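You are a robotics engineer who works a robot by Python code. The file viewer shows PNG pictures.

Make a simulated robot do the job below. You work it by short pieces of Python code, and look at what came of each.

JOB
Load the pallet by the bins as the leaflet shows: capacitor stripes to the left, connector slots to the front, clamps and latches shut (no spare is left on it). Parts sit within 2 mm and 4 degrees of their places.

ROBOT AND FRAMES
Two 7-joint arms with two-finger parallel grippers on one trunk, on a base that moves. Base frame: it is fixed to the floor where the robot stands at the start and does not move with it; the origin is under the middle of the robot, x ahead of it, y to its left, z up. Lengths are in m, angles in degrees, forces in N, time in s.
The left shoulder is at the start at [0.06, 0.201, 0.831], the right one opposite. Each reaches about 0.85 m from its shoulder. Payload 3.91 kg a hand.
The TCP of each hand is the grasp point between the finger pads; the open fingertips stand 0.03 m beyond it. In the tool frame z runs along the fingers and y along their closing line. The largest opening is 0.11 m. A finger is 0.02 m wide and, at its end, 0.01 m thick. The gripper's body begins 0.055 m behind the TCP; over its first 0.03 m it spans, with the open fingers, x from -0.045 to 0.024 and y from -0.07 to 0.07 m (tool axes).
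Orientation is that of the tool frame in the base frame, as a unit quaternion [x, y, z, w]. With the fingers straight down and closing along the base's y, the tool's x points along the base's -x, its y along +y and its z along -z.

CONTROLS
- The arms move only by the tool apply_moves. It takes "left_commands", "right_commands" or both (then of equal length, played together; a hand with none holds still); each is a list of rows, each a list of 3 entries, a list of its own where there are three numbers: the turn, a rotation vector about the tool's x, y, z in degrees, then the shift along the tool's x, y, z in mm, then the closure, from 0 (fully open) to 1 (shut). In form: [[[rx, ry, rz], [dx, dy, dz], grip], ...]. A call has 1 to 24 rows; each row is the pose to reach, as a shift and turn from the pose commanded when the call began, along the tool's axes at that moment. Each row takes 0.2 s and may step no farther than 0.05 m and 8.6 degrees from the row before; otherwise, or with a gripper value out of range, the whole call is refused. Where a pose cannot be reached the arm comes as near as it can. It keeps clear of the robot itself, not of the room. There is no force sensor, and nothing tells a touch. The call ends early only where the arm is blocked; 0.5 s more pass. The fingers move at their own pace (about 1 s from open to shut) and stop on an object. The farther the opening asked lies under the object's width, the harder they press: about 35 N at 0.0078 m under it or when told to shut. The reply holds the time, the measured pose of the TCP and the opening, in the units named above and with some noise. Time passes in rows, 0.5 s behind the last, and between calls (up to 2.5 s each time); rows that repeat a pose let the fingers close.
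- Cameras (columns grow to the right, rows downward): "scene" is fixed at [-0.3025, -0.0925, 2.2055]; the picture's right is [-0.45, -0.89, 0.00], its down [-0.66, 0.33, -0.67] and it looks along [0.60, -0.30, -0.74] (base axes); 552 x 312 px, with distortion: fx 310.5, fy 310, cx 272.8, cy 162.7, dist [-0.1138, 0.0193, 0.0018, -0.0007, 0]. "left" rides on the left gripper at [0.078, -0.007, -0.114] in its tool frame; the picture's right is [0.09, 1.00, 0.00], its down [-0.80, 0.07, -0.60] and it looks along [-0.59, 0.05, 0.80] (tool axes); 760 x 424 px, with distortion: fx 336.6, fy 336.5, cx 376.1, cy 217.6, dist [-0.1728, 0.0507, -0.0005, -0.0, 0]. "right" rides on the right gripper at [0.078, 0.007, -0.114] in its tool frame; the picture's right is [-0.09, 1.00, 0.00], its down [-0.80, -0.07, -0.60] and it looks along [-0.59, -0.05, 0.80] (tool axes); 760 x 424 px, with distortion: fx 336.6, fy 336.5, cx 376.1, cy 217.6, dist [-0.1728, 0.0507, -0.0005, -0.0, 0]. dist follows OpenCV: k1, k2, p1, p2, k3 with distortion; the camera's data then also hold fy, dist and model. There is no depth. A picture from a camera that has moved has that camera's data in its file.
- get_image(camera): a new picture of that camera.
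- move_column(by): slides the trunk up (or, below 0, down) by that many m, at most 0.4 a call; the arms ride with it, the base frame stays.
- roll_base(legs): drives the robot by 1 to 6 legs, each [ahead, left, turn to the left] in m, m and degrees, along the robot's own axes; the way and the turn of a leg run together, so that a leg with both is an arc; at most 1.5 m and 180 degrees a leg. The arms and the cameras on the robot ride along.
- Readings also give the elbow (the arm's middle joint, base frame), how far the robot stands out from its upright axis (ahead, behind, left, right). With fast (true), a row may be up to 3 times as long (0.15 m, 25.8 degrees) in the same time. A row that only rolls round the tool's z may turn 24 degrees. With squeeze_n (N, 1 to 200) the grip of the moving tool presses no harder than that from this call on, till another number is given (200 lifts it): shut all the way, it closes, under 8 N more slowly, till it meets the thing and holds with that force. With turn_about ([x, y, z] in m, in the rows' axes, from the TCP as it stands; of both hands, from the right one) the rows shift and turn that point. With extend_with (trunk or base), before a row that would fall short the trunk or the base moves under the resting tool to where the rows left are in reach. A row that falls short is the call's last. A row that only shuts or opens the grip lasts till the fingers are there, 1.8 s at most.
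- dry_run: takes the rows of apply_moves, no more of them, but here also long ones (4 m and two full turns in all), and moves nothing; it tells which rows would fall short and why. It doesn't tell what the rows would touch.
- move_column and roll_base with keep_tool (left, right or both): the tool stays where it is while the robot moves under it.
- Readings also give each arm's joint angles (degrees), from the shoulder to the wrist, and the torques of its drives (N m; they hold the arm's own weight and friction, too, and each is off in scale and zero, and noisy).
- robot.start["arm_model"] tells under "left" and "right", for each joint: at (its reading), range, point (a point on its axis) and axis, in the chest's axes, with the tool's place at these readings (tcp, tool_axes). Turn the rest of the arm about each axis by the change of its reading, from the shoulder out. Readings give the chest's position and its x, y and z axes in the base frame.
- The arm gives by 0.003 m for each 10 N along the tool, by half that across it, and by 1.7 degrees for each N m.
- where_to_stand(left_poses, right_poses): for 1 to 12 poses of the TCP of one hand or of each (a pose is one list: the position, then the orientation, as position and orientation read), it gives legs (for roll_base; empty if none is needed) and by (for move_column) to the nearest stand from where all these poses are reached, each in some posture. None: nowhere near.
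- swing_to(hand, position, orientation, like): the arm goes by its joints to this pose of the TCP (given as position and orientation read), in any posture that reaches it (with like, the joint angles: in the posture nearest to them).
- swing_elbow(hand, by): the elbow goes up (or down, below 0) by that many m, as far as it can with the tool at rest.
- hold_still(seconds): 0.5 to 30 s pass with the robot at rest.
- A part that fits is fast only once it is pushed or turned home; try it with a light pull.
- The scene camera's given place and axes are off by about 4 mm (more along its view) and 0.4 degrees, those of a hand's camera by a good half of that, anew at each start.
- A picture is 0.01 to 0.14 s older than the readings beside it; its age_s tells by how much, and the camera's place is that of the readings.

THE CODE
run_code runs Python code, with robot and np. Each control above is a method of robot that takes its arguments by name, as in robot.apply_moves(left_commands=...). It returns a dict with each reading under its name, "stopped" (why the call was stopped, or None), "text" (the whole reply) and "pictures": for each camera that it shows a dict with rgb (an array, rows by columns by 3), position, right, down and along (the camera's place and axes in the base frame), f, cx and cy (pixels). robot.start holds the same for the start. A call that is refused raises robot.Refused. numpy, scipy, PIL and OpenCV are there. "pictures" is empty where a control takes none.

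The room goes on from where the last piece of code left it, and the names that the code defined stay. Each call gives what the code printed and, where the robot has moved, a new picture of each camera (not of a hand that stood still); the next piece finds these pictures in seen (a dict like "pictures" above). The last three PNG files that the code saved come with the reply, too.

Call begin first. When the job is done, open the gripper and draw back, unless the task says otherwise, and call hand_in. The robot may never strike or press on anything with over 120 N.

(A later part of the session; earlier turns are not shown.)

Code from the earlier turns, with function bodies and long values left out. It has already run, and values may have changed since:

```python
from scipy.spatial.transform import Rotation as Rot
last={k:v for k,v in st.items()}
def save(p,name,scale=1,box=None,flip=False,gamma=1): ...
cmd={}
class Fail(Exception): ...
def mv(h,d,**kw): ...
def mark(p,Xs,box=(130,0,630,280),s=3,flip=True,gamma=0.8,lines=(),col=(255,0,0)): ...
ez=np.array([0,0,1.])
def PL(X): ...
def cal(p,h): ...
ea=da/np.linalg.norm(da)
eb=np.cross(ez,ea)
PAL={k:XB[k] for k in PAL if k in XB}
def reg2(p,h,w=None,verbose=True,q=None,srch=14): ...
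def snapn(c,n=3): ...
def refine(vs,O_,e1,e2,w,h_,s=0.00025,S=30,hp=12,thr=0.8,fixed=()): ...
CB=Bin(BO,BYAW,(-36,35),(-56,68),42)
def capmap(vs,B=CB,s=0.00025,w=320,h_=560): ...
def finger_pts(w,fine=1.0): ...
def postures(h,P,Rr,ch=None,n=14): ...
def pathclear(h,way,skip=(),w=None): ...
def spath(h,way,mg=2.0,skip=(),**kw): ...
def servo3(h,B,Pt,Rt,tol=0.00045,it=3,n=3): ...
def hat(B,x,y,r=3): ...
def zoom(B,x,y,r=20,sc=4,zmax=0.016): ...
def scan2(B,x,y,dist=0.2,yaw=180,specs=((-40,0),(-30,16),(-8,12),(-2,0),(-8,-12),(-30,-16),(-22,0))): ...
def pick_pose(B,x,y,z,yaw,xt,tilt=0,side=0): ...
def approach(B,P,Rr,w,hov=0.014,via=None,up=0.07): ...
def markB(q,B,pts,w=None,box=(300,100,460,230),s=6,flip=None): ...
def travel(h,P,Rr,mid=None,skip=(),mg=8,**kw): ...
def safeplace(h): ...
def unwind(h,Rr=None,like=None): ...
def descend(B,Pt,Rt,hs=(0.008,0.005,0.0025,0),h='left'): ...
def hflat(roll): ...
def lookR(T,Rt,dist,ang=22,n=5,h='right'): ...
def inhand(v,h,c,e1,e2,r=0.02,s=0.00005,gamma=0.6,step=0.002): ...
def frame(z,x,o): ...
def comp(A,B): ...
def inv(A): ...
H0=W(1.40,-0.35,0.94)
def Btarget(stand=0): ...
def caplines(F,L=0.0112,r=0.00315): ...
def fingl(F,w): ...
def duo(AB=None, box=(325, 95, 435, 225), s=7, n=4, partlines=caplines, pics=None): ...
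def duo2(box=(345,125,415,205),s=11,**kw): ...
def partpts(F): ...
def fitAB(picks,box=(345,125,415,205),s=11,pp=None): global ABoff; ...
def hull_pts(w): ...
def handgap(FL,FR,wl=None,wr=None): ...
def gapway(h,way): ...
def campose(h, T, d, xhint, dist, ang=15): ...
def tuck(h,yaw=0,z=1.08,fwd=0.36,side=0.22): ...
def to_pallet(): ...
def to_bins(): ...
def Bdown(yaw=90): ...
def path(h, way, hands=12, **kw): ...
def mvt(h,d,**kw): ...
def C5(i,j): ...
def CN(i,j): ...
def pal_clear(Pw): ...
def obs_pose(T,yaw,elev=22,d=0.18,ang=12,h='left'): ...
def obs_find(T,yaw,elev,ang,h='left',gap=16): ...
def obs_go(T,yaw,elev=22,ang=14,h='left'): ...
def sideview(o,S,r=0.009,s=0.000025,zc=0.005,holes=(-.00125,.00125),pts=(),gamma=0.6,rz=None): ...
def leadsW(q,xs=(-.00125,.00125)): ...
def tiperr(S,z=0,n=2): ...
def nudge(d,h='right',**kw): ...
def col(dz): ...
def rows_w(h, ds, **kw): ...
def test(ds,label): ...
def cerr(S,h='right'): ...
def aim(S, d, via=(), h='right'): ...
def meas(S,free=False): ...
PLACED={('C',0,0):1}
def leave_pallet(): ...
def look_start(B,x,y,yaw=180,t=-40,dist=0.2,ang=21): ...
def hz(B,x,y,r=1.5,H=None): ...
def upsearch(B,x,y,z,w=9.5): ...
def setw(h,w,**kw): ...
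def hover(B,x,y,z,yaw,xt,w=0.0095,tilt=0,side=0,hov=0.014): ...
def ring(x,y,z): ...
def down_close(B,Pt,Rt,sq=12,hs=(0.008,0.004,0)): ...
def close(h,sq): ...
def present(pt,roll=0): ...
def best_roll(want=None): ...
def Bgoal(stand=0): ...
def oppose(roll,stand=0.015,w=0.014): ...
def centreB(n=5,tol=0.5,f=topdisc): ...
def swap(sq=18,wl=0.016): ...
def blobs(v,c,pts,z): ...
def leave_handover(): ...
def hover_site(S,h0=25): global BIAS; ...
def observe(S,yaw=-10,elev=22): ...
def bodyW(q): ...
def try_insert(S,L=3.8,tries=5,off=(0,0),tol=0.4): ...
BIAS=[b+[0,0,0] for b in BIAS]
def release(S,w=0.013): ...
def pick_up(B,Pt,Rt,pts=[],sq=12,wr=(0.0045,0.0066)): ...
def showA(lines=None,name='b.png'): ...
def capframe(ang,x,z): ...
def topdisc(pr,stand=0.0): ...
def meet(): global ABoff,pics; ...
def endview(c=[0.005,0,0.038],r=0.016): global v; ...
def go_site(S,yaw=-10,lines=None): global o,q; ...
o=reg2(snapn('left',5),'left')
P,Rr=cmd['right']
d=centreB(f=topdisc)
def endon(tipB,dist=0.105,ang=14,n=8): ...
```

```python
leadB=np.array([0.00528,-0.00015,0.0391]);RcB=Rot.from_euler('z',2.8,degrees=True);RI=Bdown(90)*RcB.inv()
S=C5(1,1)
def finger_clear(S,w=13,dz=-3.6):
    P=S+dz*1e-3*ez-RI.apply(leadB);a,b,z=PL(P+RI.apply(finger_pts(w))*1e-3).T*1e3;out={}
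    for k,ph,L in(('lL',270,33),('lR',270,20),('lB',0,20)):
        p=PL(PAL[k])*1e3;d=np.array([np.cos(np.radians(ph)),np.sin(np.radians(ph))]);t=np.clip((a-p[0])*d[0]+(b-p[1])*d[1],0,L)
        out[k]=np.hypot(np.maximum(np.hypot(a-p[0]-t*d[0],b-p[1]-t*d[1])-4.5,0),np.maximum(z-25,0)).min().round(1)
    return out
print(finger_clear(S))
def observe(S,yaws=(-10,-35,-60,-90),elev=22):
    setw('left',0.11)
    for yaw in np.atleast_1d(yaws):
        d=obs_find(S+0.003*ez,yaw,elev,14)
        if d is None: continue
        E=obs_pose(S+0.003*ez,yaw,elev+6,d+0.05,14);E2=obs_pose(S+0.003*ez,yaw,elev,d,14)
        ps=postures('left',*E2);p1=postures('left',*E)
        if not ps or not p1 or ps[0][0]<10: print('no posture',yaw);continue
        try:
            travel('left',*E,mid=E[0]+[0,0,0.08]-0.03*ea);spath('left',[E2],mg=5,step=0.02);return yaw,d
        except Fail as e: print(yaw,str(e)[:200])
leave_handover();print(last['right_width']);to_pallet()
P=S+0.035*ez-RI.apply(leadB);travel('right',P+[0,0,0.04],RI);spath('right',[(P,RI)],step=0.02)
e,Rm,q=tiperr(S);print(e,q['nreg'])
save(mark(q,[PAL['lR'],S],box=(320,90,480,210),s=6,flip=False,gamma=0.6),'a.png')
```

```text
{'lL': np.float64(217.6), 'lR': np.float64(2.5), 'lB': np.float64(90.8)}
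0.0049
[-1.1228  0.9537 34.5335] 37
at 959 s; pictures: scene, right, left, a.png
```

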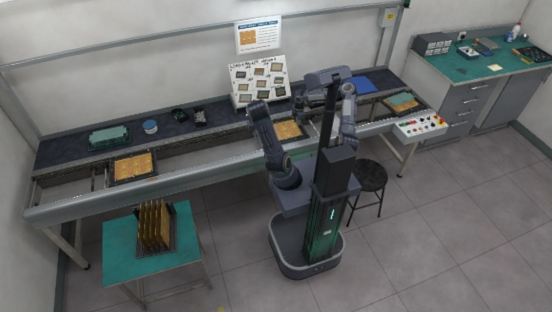

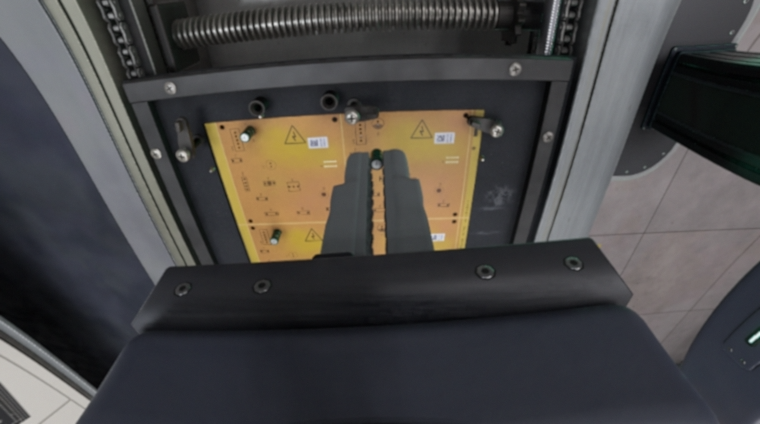

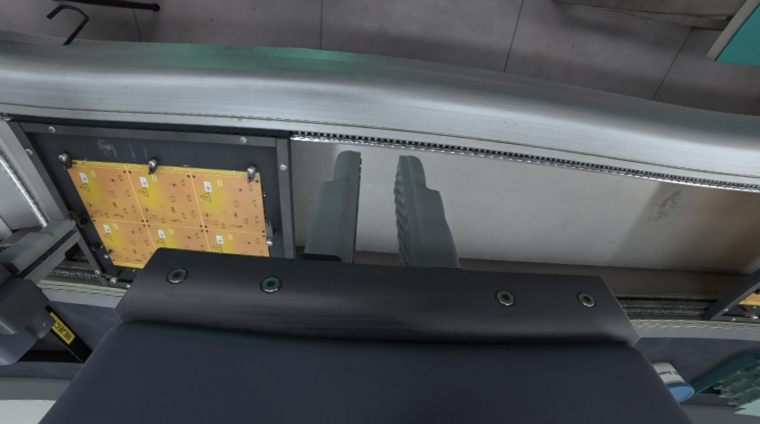

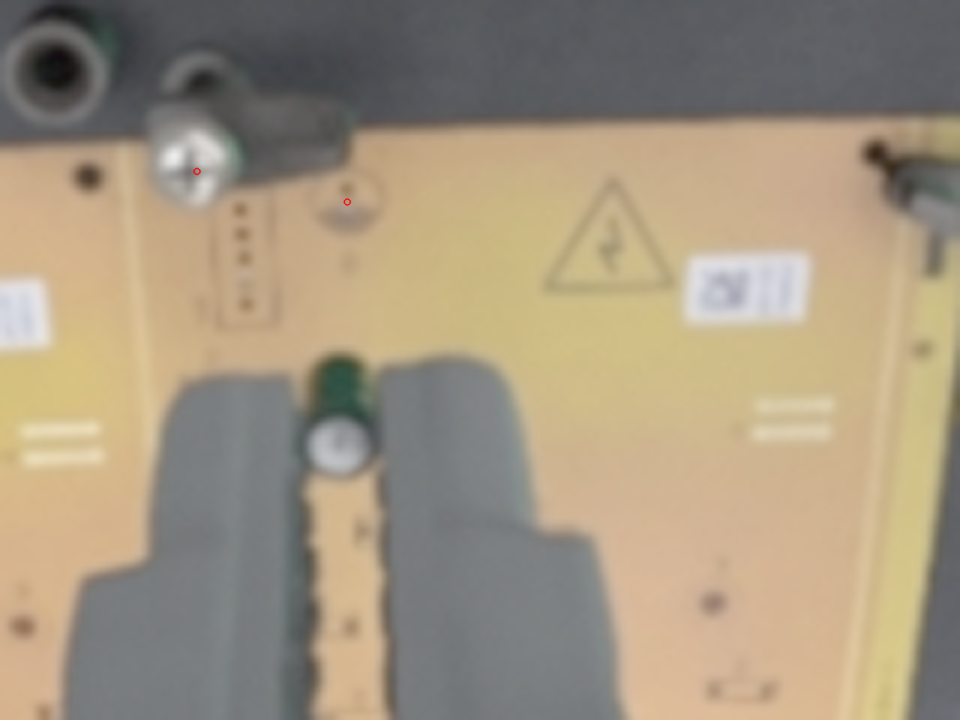

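```python
def at_site(S,yaws=(-10,-35,-60,-90),pts=None):
    global o,q
    q=hover_site(S);print(observe(S,yaws),last['left_joint angles'],last['right_joint angles'])
    aim(S,[0,0,2.5]);e,Rm,q=meas(S,True);print(e.round(2))
    o=reg2(snapn('left',5),'left');save(sideview(o,S,pts=leadsW(q)+bodyW(q),s=0.00003),'a.png')
at_site(S)
```

```text
arrive [ 0.13  0.17 25.29] [ 0.03 -0.05 -0.12] 34
[ 0.01 -0.12 13.09] [ 0.01  0.09 -0.45] 31
[0.16 0.72 9.65] [-0.03  0.11 -0.4 ] 31
[-0.26  0.62  5.89] [-0.02  0.07 -0.39] 30
(np.int64(-10), np.float64(0.21000000000000005)) [-49.5, 60.4, -5.1, 111.5, -125.1, 44.5, 150.2] [19.8, 62.0, 47.0, 89.2, -68.4, 68.7, -38.7]
[ 0.71 -0.14  3.2 ]
reg2 left 87 [ 2.4  1.1  0.6  0.3  0.4 -1.1] 0.15
at 972 s; pictures: scene, right, left, a.png
```

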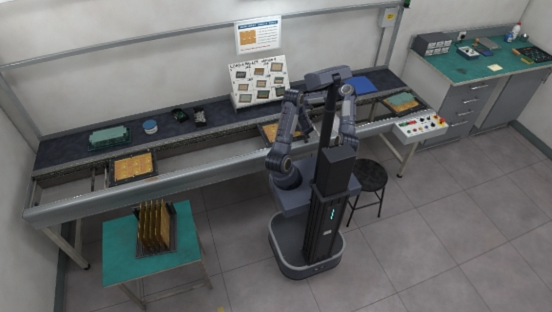

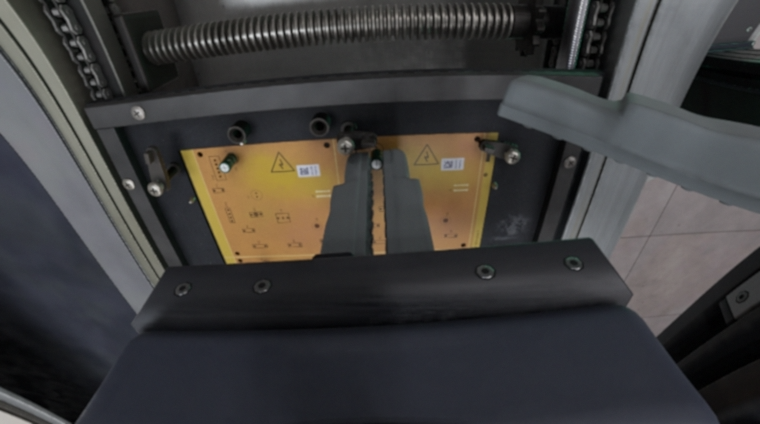

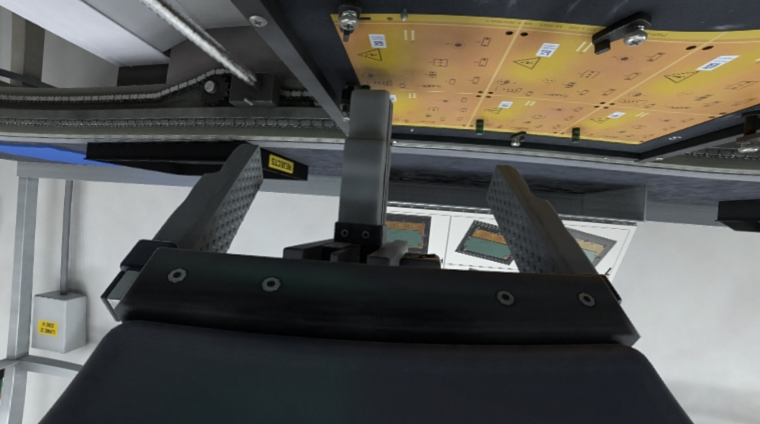

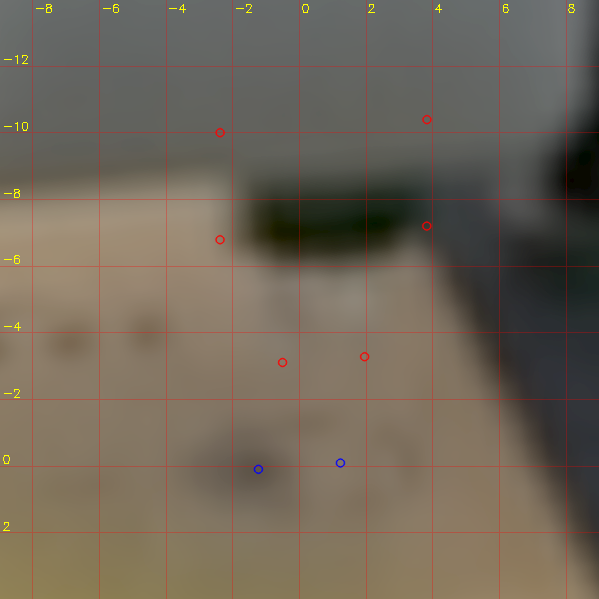

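```python
def setz(z):
    global BIAS
    leadB[2]=z*1e-3
setz(38.6)
e,q=try_insert(S,L=3.6)
o=reg2(snapn('left',5),'left');A1=sideview(o,S,pts=leadsW(q)+bodyW(q),s=0.00004);save(A1,'a.png')
```

```text
hover [ 0.24 -0.16  2.04] down [-0.26 -0.22  0.18] [-0.03  0.09 -0.42]
hover [ 0.35 -0.    2.18] down [-0.16  0.06 -1.15] [-0.02  0.06 -0.45]
   on [-0.25  0.24 -3.1 ]
   seat [ 0.15  0.14 -3.27] [ 0.13  0.   -0.38]
reg2 left 84 [ 2.3  0.5  0.6  0.2  0.5 -0.7] 0.16
at 977 s; pictures: scene, right, a.png
```

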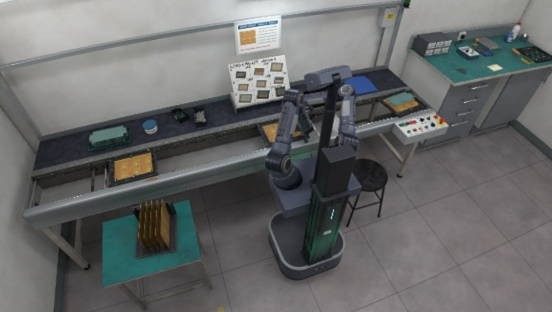

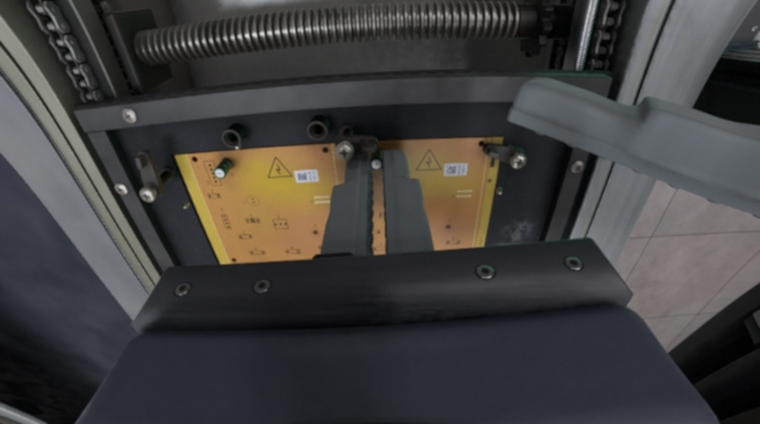

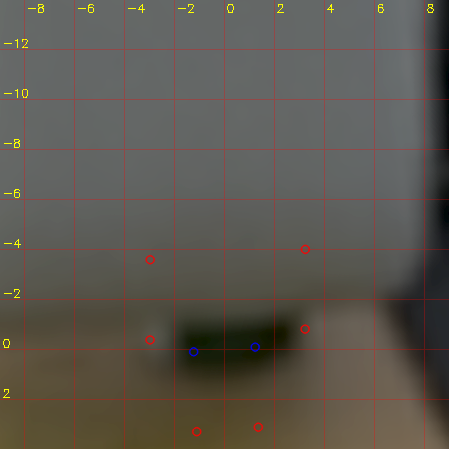

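```python
A=release(S);PLACED[('C',1,1)]=1;save(A,'c.png')
leave_pallet();to_bins();setw('left',0.11)
look_start(CB,0,0,t=-22,dist=0.24)
vs=scan2(CB,0,-20,dist=0.205,specs=((-40,0),(-8,12),(-2,0),(-8,-12),(-30,-12),(-22,0)))
vs+=scan2(CB,0,45,dist=0.205,specs=((-22,0),(-35,-10),(-45,0),(-35,10),(-12,10),(-12,-10)))
vs2=refine(vs,CB.O+0.006*ez,CB.e1,CB.e2,280,500)
capmap(vs2)
save(zoom(CB,0,-25,r=38,sc=2.5),'a.png');save(zoom(CB,0,32,r=38,sc=2.5),'b.png')
print(len(vs))
```

```text
reg2 left 86 [ 2.2  0.6  0.7  0.2  0.4 -0.8] 0.15
-2 0 too near wall: {'wall': np.float64(1.3793042561149882), 'jar': np.float64(115.80
-45 0 too near KB: {'wall': np.float64(125.63366045301083), 'jar': np.float64(123.0542
-35 10 too near KB: {'wall': np.float64(109.513211924273), 'jar': np.float64(123.125626
refine tracks 118 rms 0.2 max shift 0.8
9
at 1018 s; pictures: scene, right, left, c.png, a.png, b.png
```

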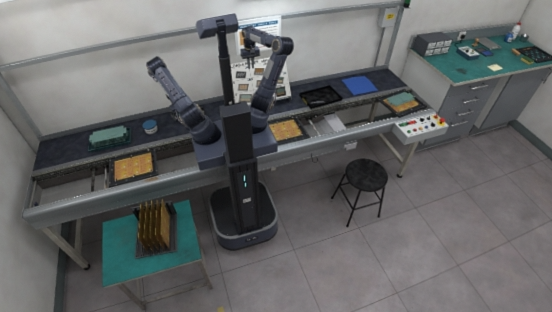

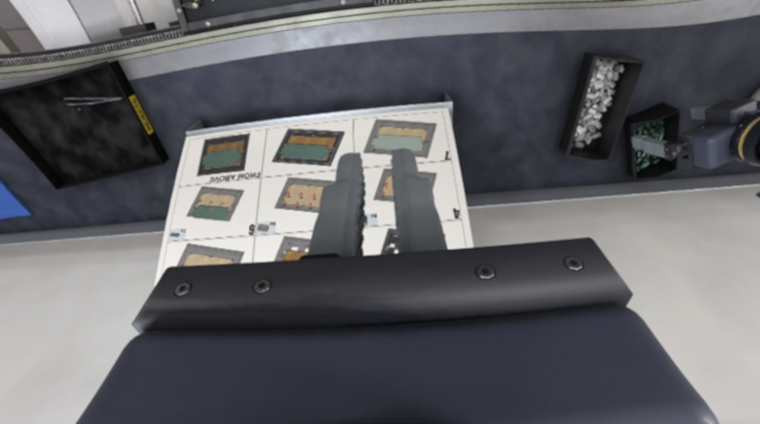

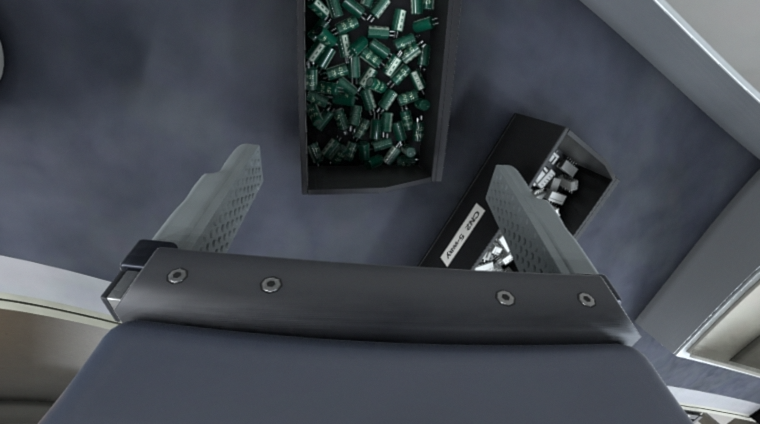

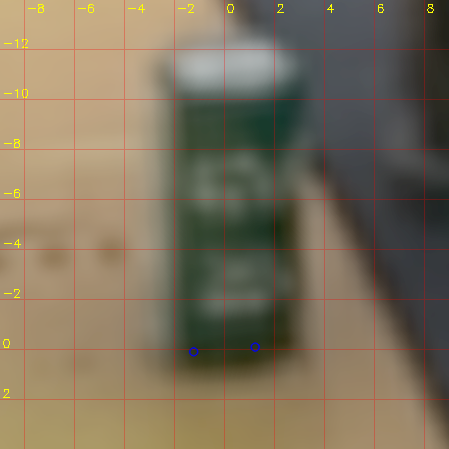

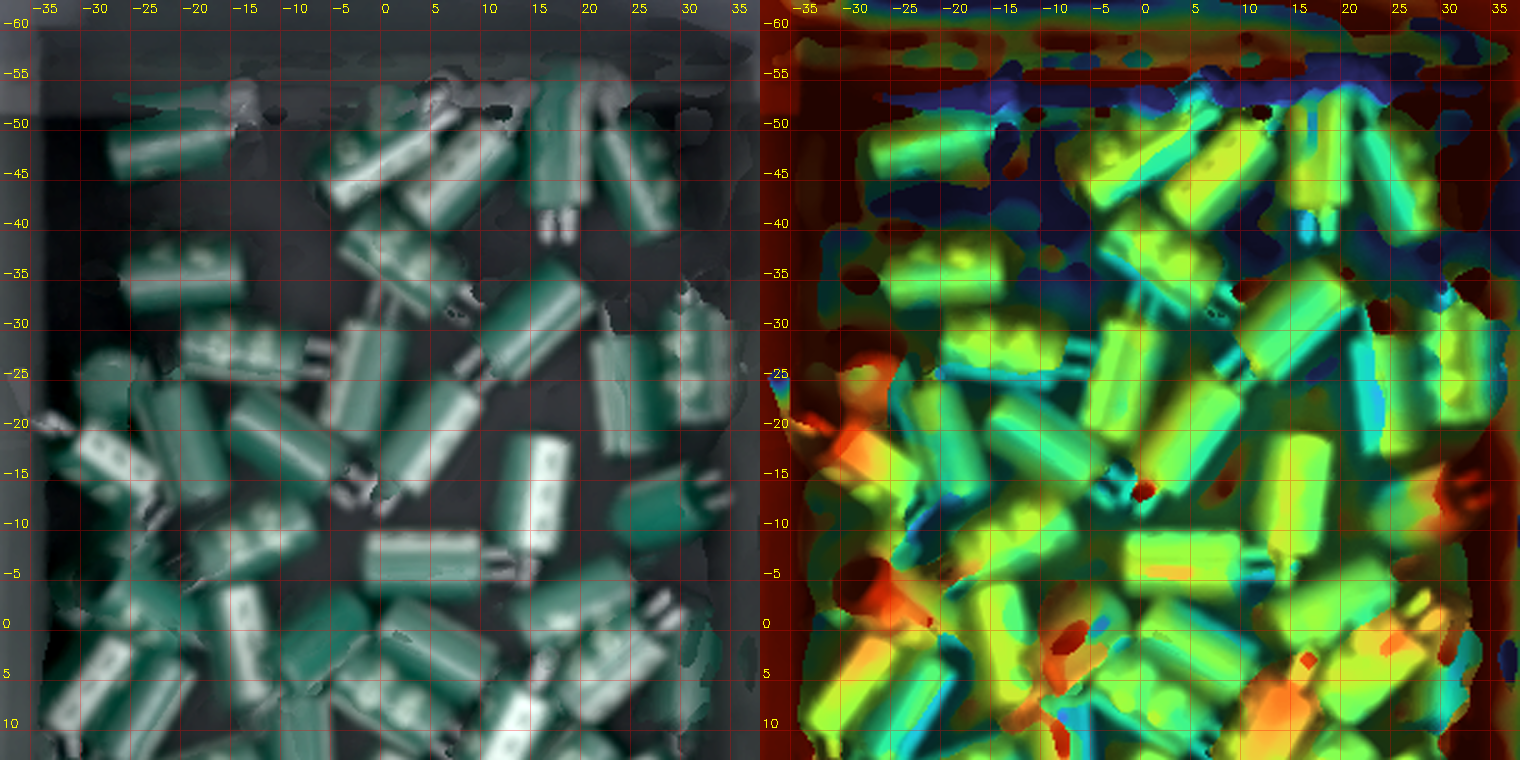

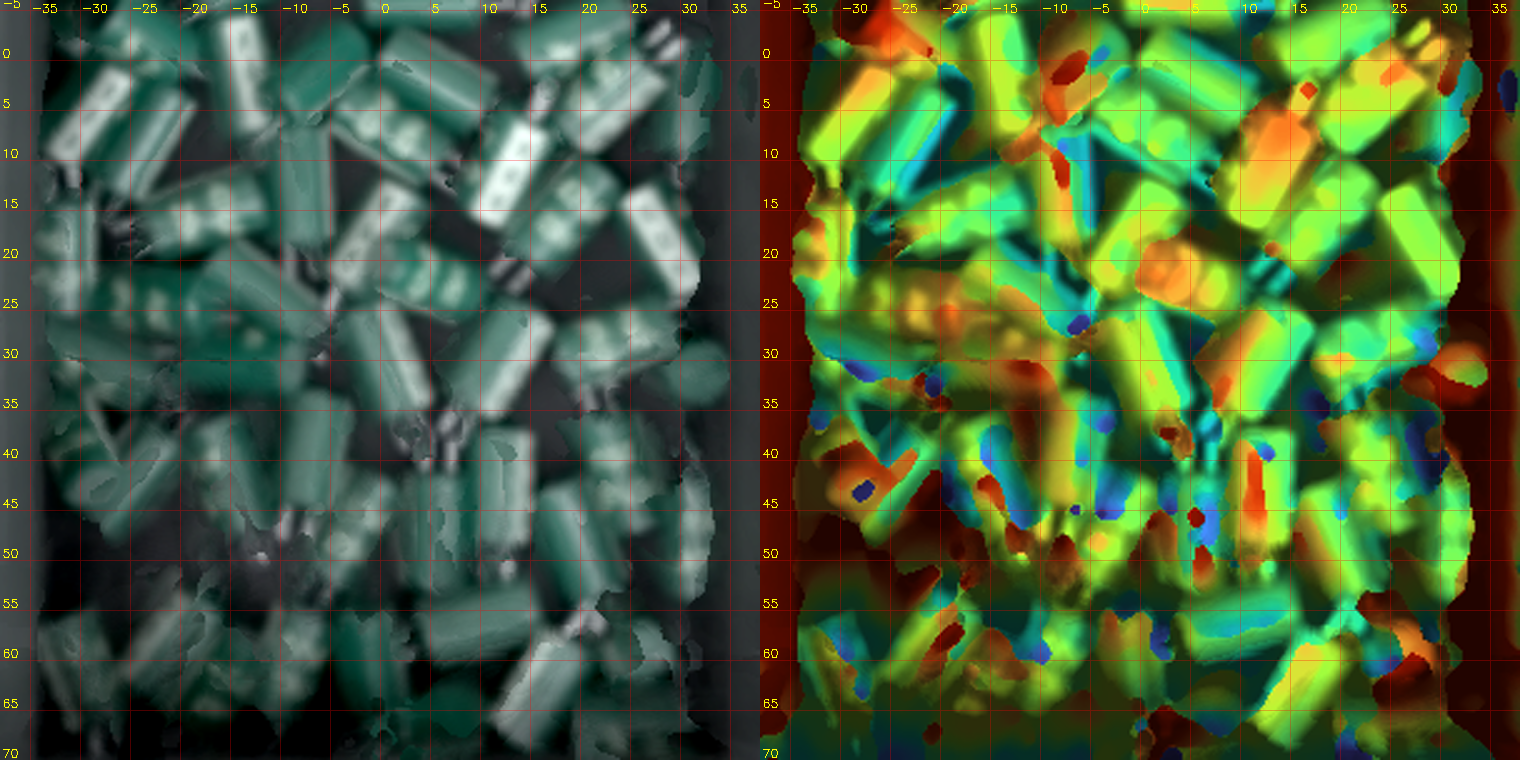

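```python
for p in[(31.3,30),(-27,-26),(-14,-28),(3,-36),(-20,-37),(16,-14),(28,19),(30,22),(24,28),(24,40),(31,46),(20,15),(13,10)]: print(p,hz(CB,*p),end='; ')
CB.lx=(-35,35.3)
P,Rr=pick_pose(CB,31.3,31.3,9.9,-90,-7.0);print(pathclear('left',[(P+[0,0,0.09],Rr),(P,Rr)]))
Pt,Rt,q=hover(CB,31.3-2,31.3,9.9,-90,-7.0)
save(markB(q,CB,ring(31.3,31.3,13)+[(35.3,y,z) for y in(15,25,35,45) for z in(1,42)],box=(310,100,450,230),s=6,flip=True),'a.png')
```

```text
(31.3, 30) 12.0; (-27, -26) 11.5; (-14, -28) 7.8; (3, -36) 7.8; (-20, -37) 8.0; (16, -14) 8.4; (28, 19) 7.7; (30, 22) 7.6; (24, 28) 6.6; (24, 40) 7.8; (31, 46) 7.3; (20, 15) 7.4; (13, 10) 10.9; {'wall': np.float64(34.54179050045014), 'jar': np.float64(112.01009568985317), 'leaflet': np.float64(309.5637660160792), 'table': np.float64(11.900000000000022), 'CB': np.float64(0.999999999999929), 'KB': np.float64(24.231975381042755)}
w 0.0099
  servo3 [ 1.62 -0.89  0.7 ] 120
  servo3 [-0.66  0.6   0.04] 129
at 1028 s; pictures: scene, left, a.png
```

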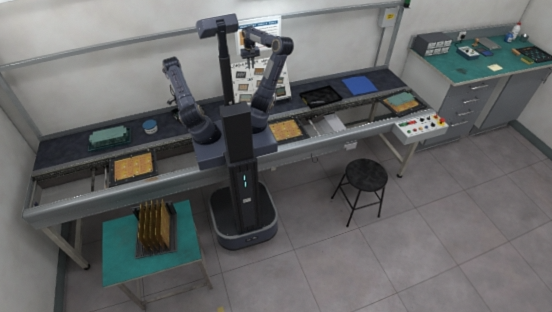

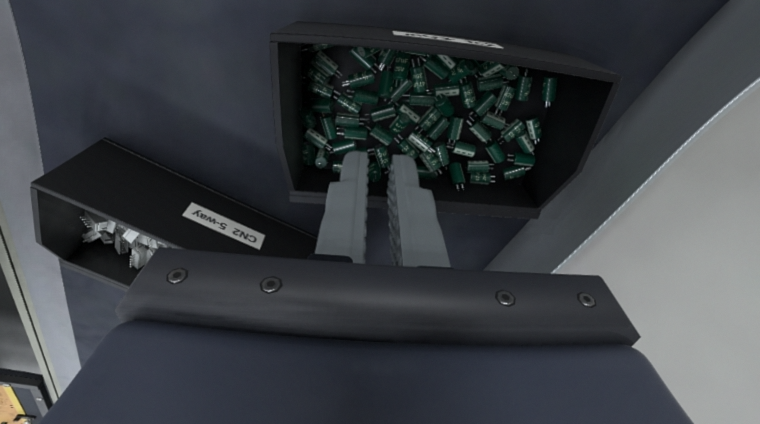

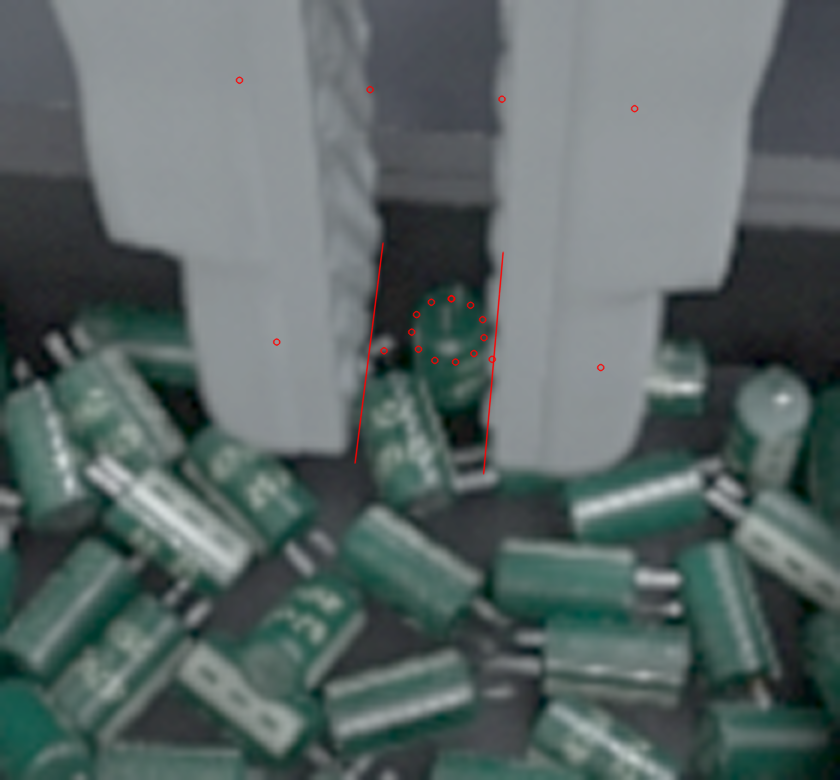

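```python
Pt,Rt=pick_pose(CB,31.4,31.4,9.8,-90,-7.0)
q,e=servo3('left',CB,Pt+[0,0,0.014],Rt,it=2,tol=0.0006)
def pick_up(B,Pt,Rt,pts=[],sq=12,wr=(0.0045,0.0066),away=(0,0)):
    q,e=down_close(B,Pt,Rt);A=markB(q,B,pts,box=(330,120,430,210),s=5,flip=True)
    if e is None: return A,False
    w=close('left',sq);print('w',w)
    if not wr[0]<w<wr[1]: return np.hstack([A,markB(cal(snapn('left',3),'left'),B,[],box=(330,120,430,210),s=5,flip=True)]),False
    mv('left',[0,0,0.012]+0.5e-3*(away[0]*B.e1+away[1]*B.e2),step=0.004,free=False);mv('left',[0,0,0.05]+0.5e-3*(away[0]*B.e1+away[1]*B.e2),step=0.015)
    p=cal(snapn('left',3),'left');print(p['w'])
    return np.hstack([A,markB(p,B,[],box=(330,120,430,210),s=5,flip=True)]),wr[0]<p['w']<wr[1]
A,ok=pick_up(CB,Pt,Rt,ring(31.3,31.3,13),away=(-4,0));save(A,'a.png')
if ok:
    capA=capframe(-170,-7,36.8);v,pl=showA()
```

```text
servo3 [ 1.44  0.71 -0.05] 130
  servo3 [ 1.03  0.06 -0.56] 125
  servo3 [ 1.01  0.06 -0.54] 126
  servo3 [ 0.03 -0.48 -0.26] 125
  servo3 [ 0.17 -0.06 -0.98] 118
  servo3 [-0.23  0.27 -0.01] 114
w 0.0054
0.0054
at 1047 s; pictures: scene, right, left, a.png, b.png
```

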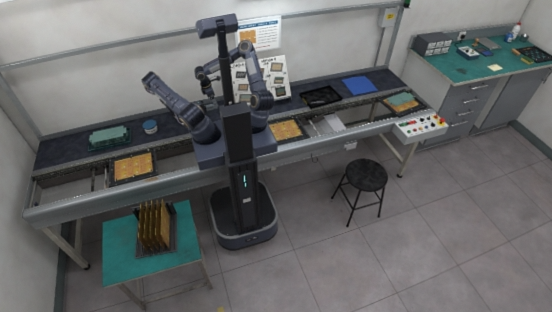

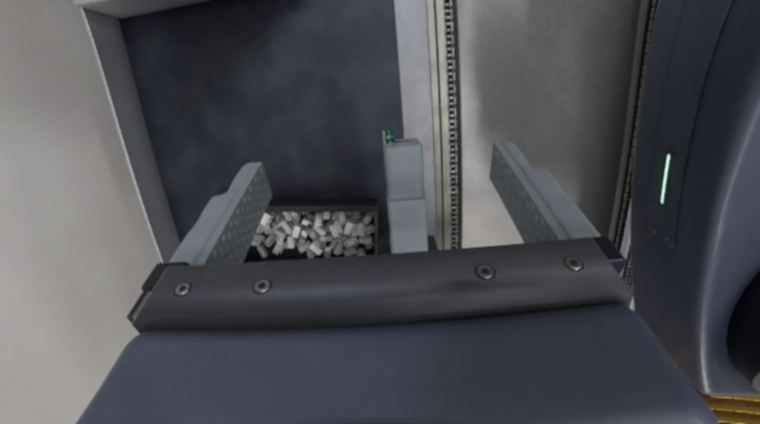

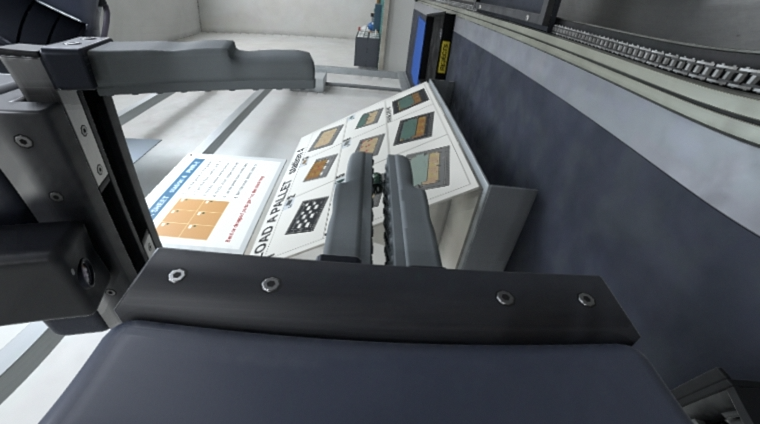

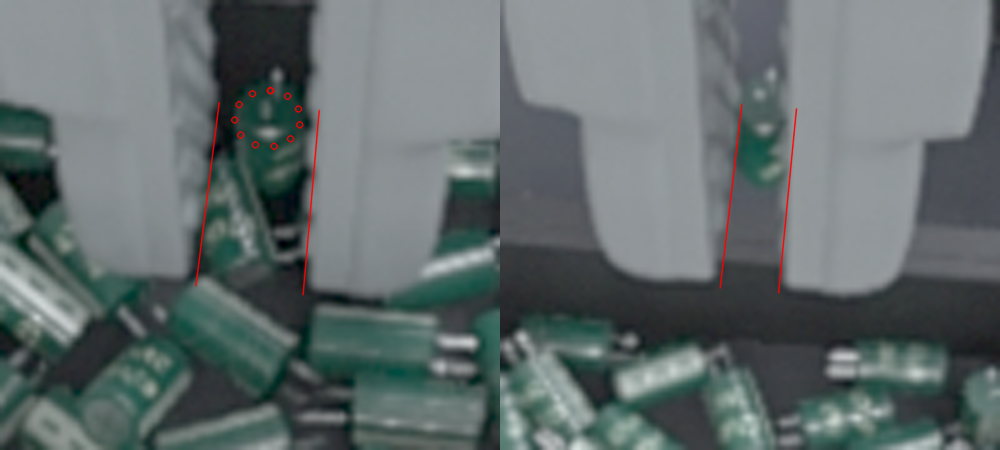

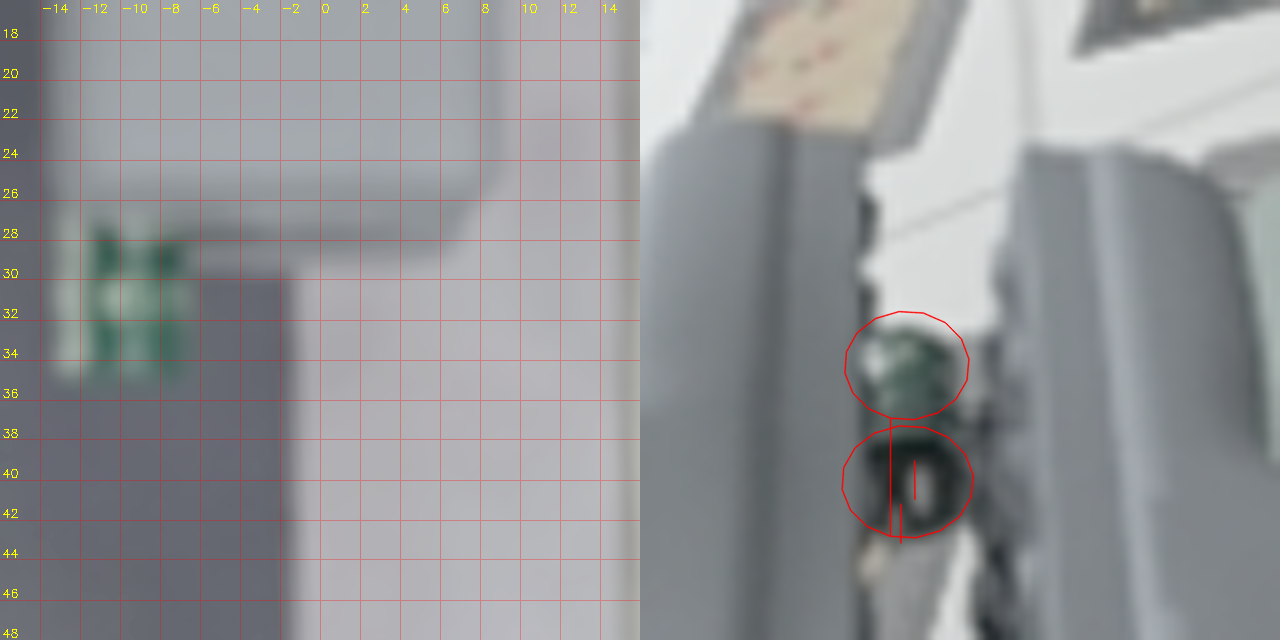

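```python
capA=capframe(-159,-7.6,37.2)
r=best_roll();Rr=hflat(r);print(r,pathclear('left',[(H0-Rr.apply(capA[0]),Rr)]))
ok=meet();print(last['left_joint angles'],last['right_joint angles'])
```

```text
69 {'wall': np.float64(243.72524602419017), 'jar': np.float64(180.49780585648028), 'leaflet': np.float64(152.67154706250602), 'table': np.float64(57.118903958290886), 'CB': np.float64(117.17348990945091), 'KB': np.float64(30.78673712114598)}
roll 69
disc [ 0.68 -0.92] 64
disc [0.5  0.04] 72
disc [0.49 0.35] 74
[34.6, 66.3, 14.3, 111.7, 57.1, 60.2, -149.1] [70.2, 105.1, 65.7, 113.3, -37.8, 38.8, -89.4]
at 1061 s; pictures: scene, right, left, a.png
```

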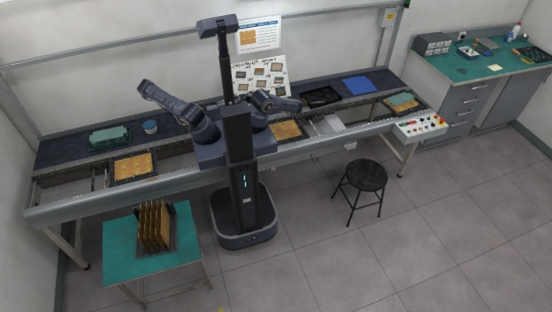

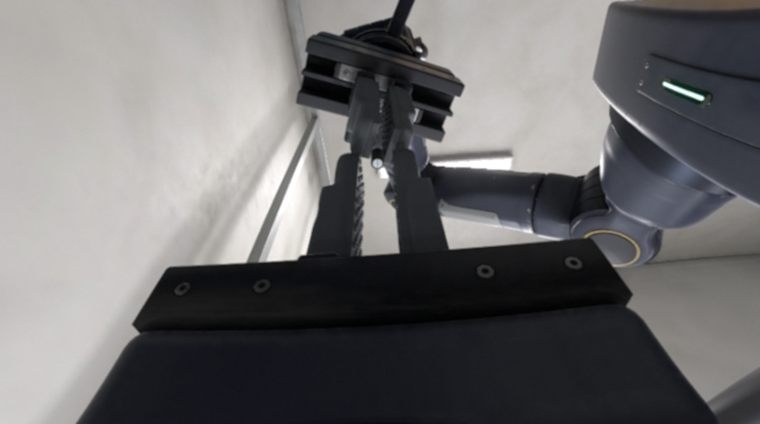

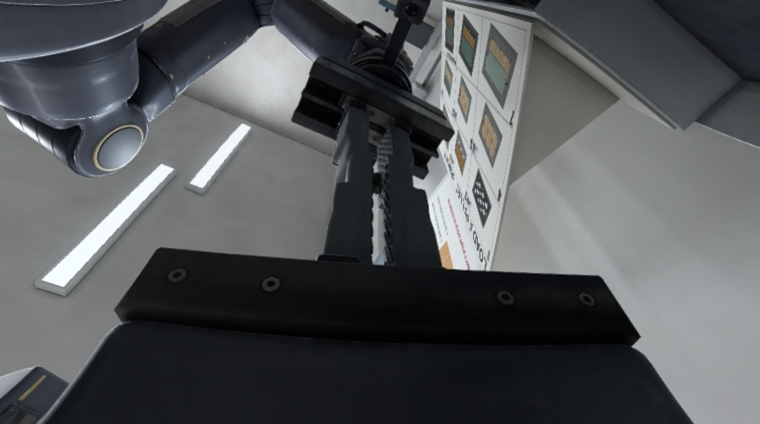

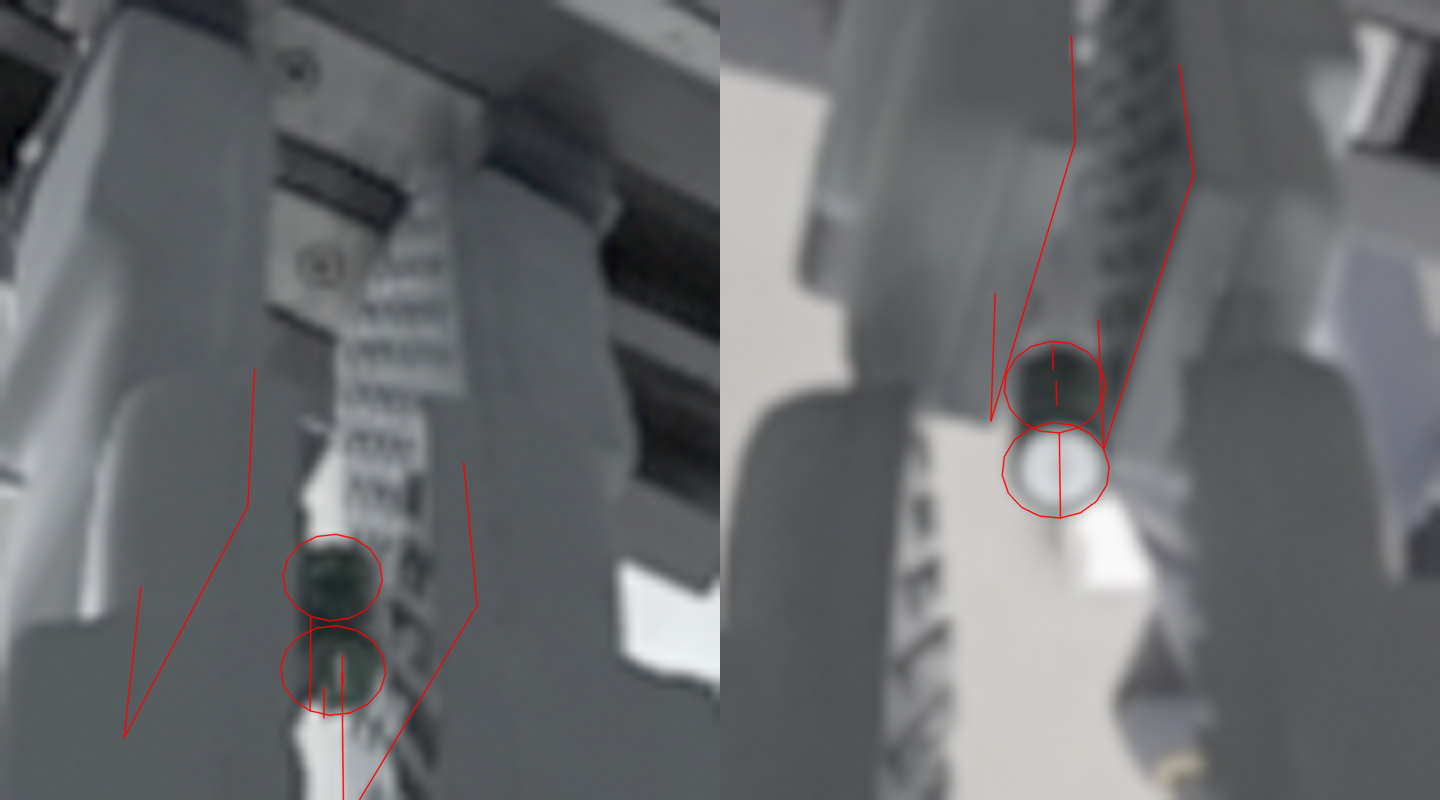

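```python
if swap():
    print(topdisc(snapn('right',4)));endview()
```

```text
right 0.0053
0.0053
(array([-0.0113,  0.0739]), np.float32(58.70421), array([376.625, 163.375]))
at 1073 s; pictures: scene, right, left, a.png
```

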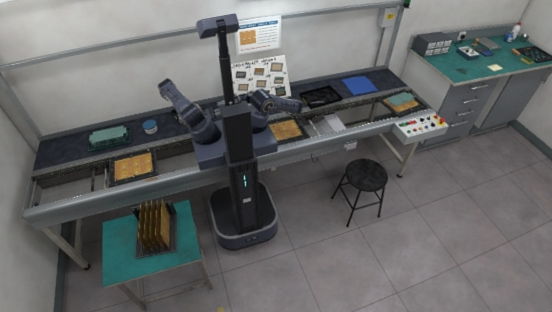

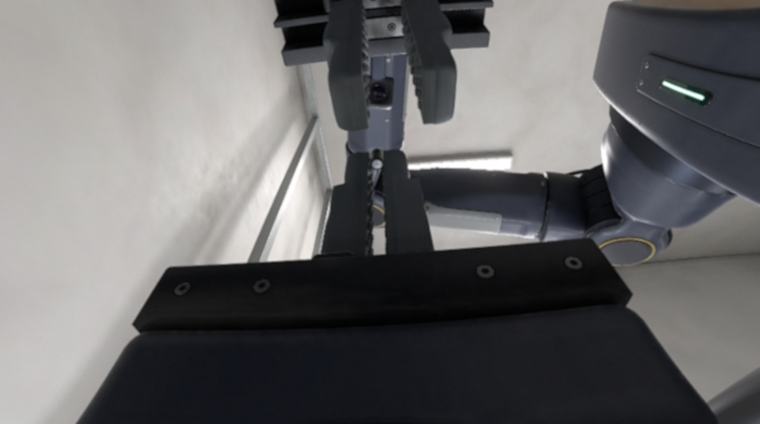

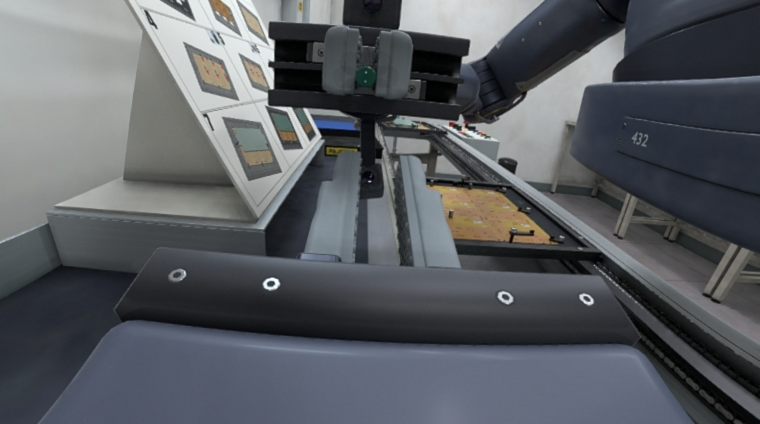

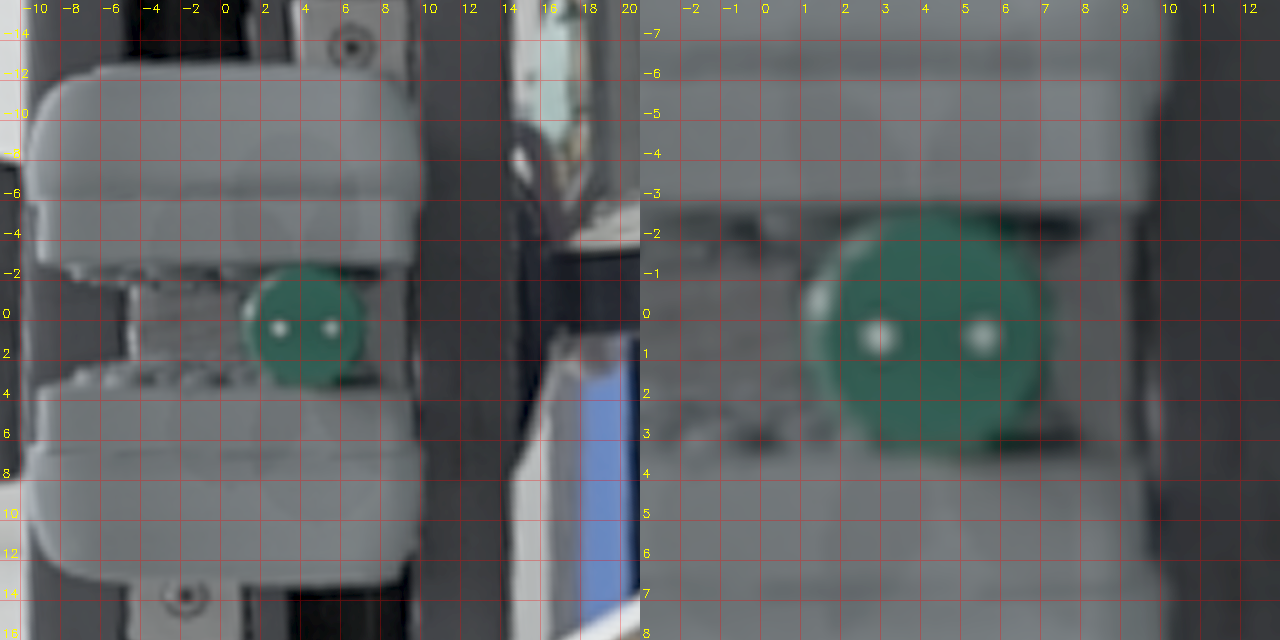

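```python
leadB=np.array([0.00441,-0.00017,0.0407]);RcB=Rot.from_euler('z',0.2,degrees=True);RI=Bdown(90)*RcB.inv()
S=C5(0,1)
leave_handover();print(last['right_width']);to_pallet();at_site(S)
```

```text
0.0053
arrive [ 0.78  0.35 24.38] [0.05 0.13 0.04] 77
[ 0.09  0.19 13.37] [-0.01 -0.03 -0.02] 74
[-0.1  -0.37  8.82] [-0.04  0.   -0.04] 69
[0.73 0.19 5.01] [-0.06  0.04 -0.05] 68
(np.int64(-10), np.float64(0.21000000000000005)) [-82.3, 76.3, -52.5, 123.1, 0.7, -27.7, 51.1] [10.1, 65.9, 45.7, 85.6, -67.8, 69.6, -29.6]
[0.41 0.2  2.62]
reg2 left 100 [ 1.4 -0.8 -0.8  0.6  0.7 -0.1] 0.17
at 1105 s; pictures: scene, right, left, a.png
```

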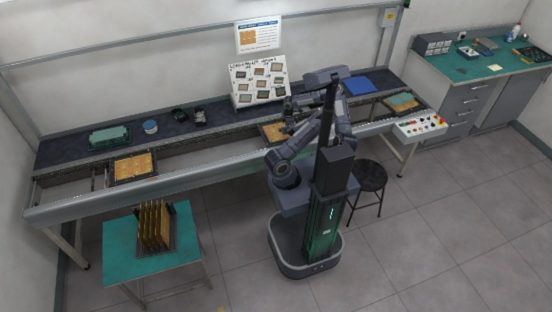

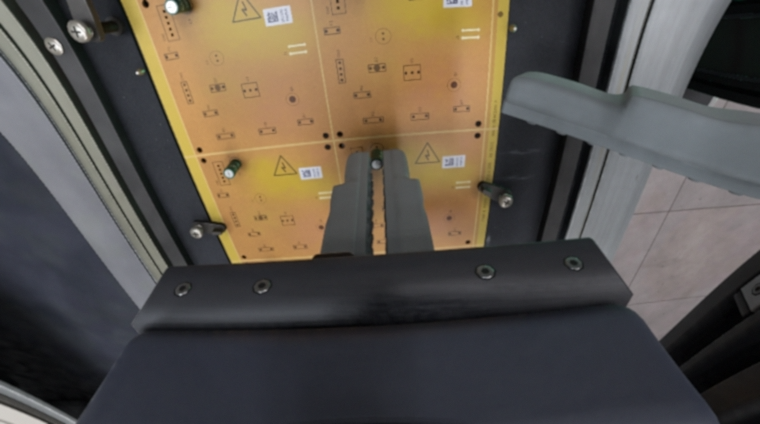

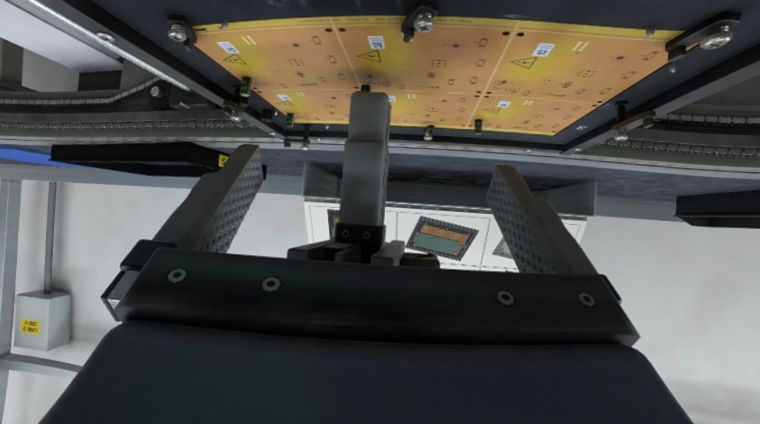

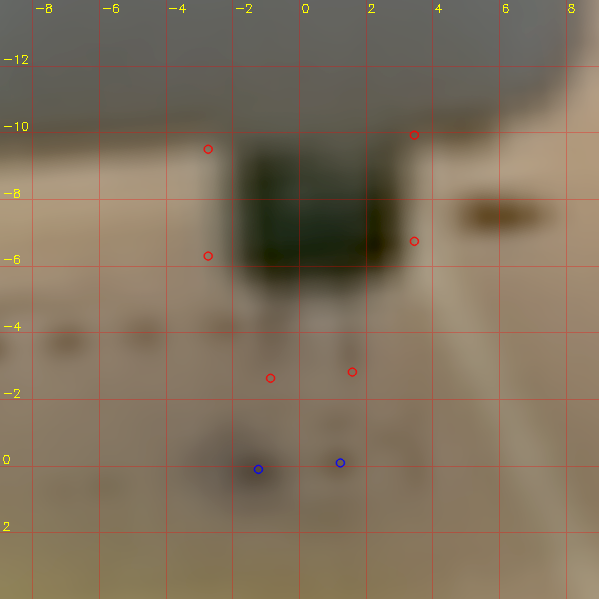

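```python
e,q=try_insert(S,L=3.6)
o=reg2(snapn('left',5),'left');A1=sideview(o,S,pts=leadsW(q)+bodyW(q),s=0.00004);save(A1,'a.png')
```

```text
hover [-0.44 -0.9   1.54] down [-1.01 -0.   -0.19] [ 0.03  0.04 -0.04]
hover [-0.7  -0.36  1.5 ] down [-0.55 -0.35 -0.17] [-0.04 -0.01 -0.04]
hover [0.01 0.54 1.99] down [-0.2  -0.59 -0.2 ] [ 0.   -0.01 -0.02]
hover [-0.32  0.06  1.94] down [ 0.13 -0.03 -1.41] [-0.01  0.   -0.06]
   on [-0.07 -0.04 -2.83]
   seat [-0.08  0.01 -3.59] [ 0.04 -0.02 -0.05]
reg2 left 101 [ 1.5 -0.7 -0.7  0.8  1.1 -0.2] 0.14
at 1124 s; pictures: scene, right, a.png
```

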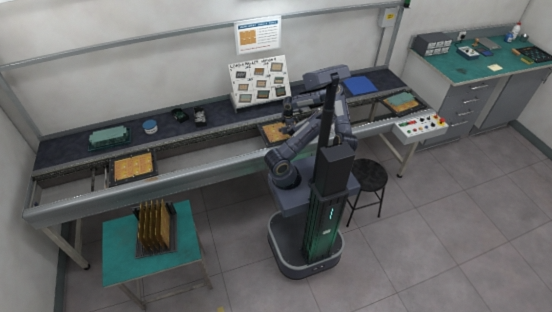

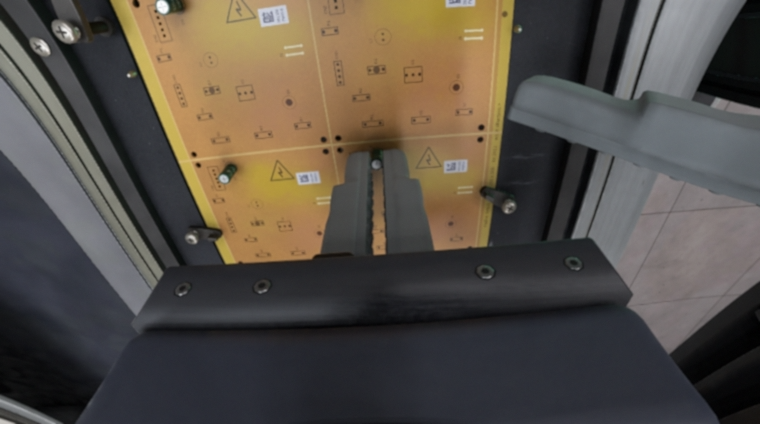

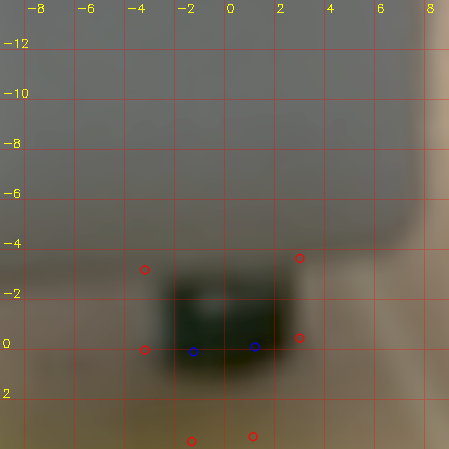

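```python
A=release(S);PLACED[('C',0,1)]=1
leave_pallet();to_bins()
P,Rr=pick_pose(CB,31.0,-13.3,9.8,-77,-10);print(pathclear('left',[(P+[0,0,0.09],Rr),(P,Rr)]))
Pt,Rt,q=hover(CB,31.0-2.5,-13.3,9.8,-77,-10,hov=0.018)
Bq=markB(q,CB,[(24.5,-11.3,3.2),(30.5,-13.3,12.5)],box=(325,120,435,210),s=5,flip=True)
save(np.hstack([A[:449],Bq[:449]]),'a.png')
```

```text
reg2 left 108 [ 1.5 -0.7 -0.8  0.5  0.6 -0.3] 0.18
{'wall': np.float64(1.420752792103075), 'jar': np.float64(122.26508892120177), 'leaflet': np.float64(303.065033447386), 'table': np.float64(11.800000000000033), 'CB': np.float64(0.0), 'KB': np.float64(41.307298983255706)}
w 0.0103
  servo3 [ 2.46 -0.3   0.59] 127
  servo3 [-1.14  0.28 -0.11] 132
at 1155 s; pictures: scene, right, left, a.png
```

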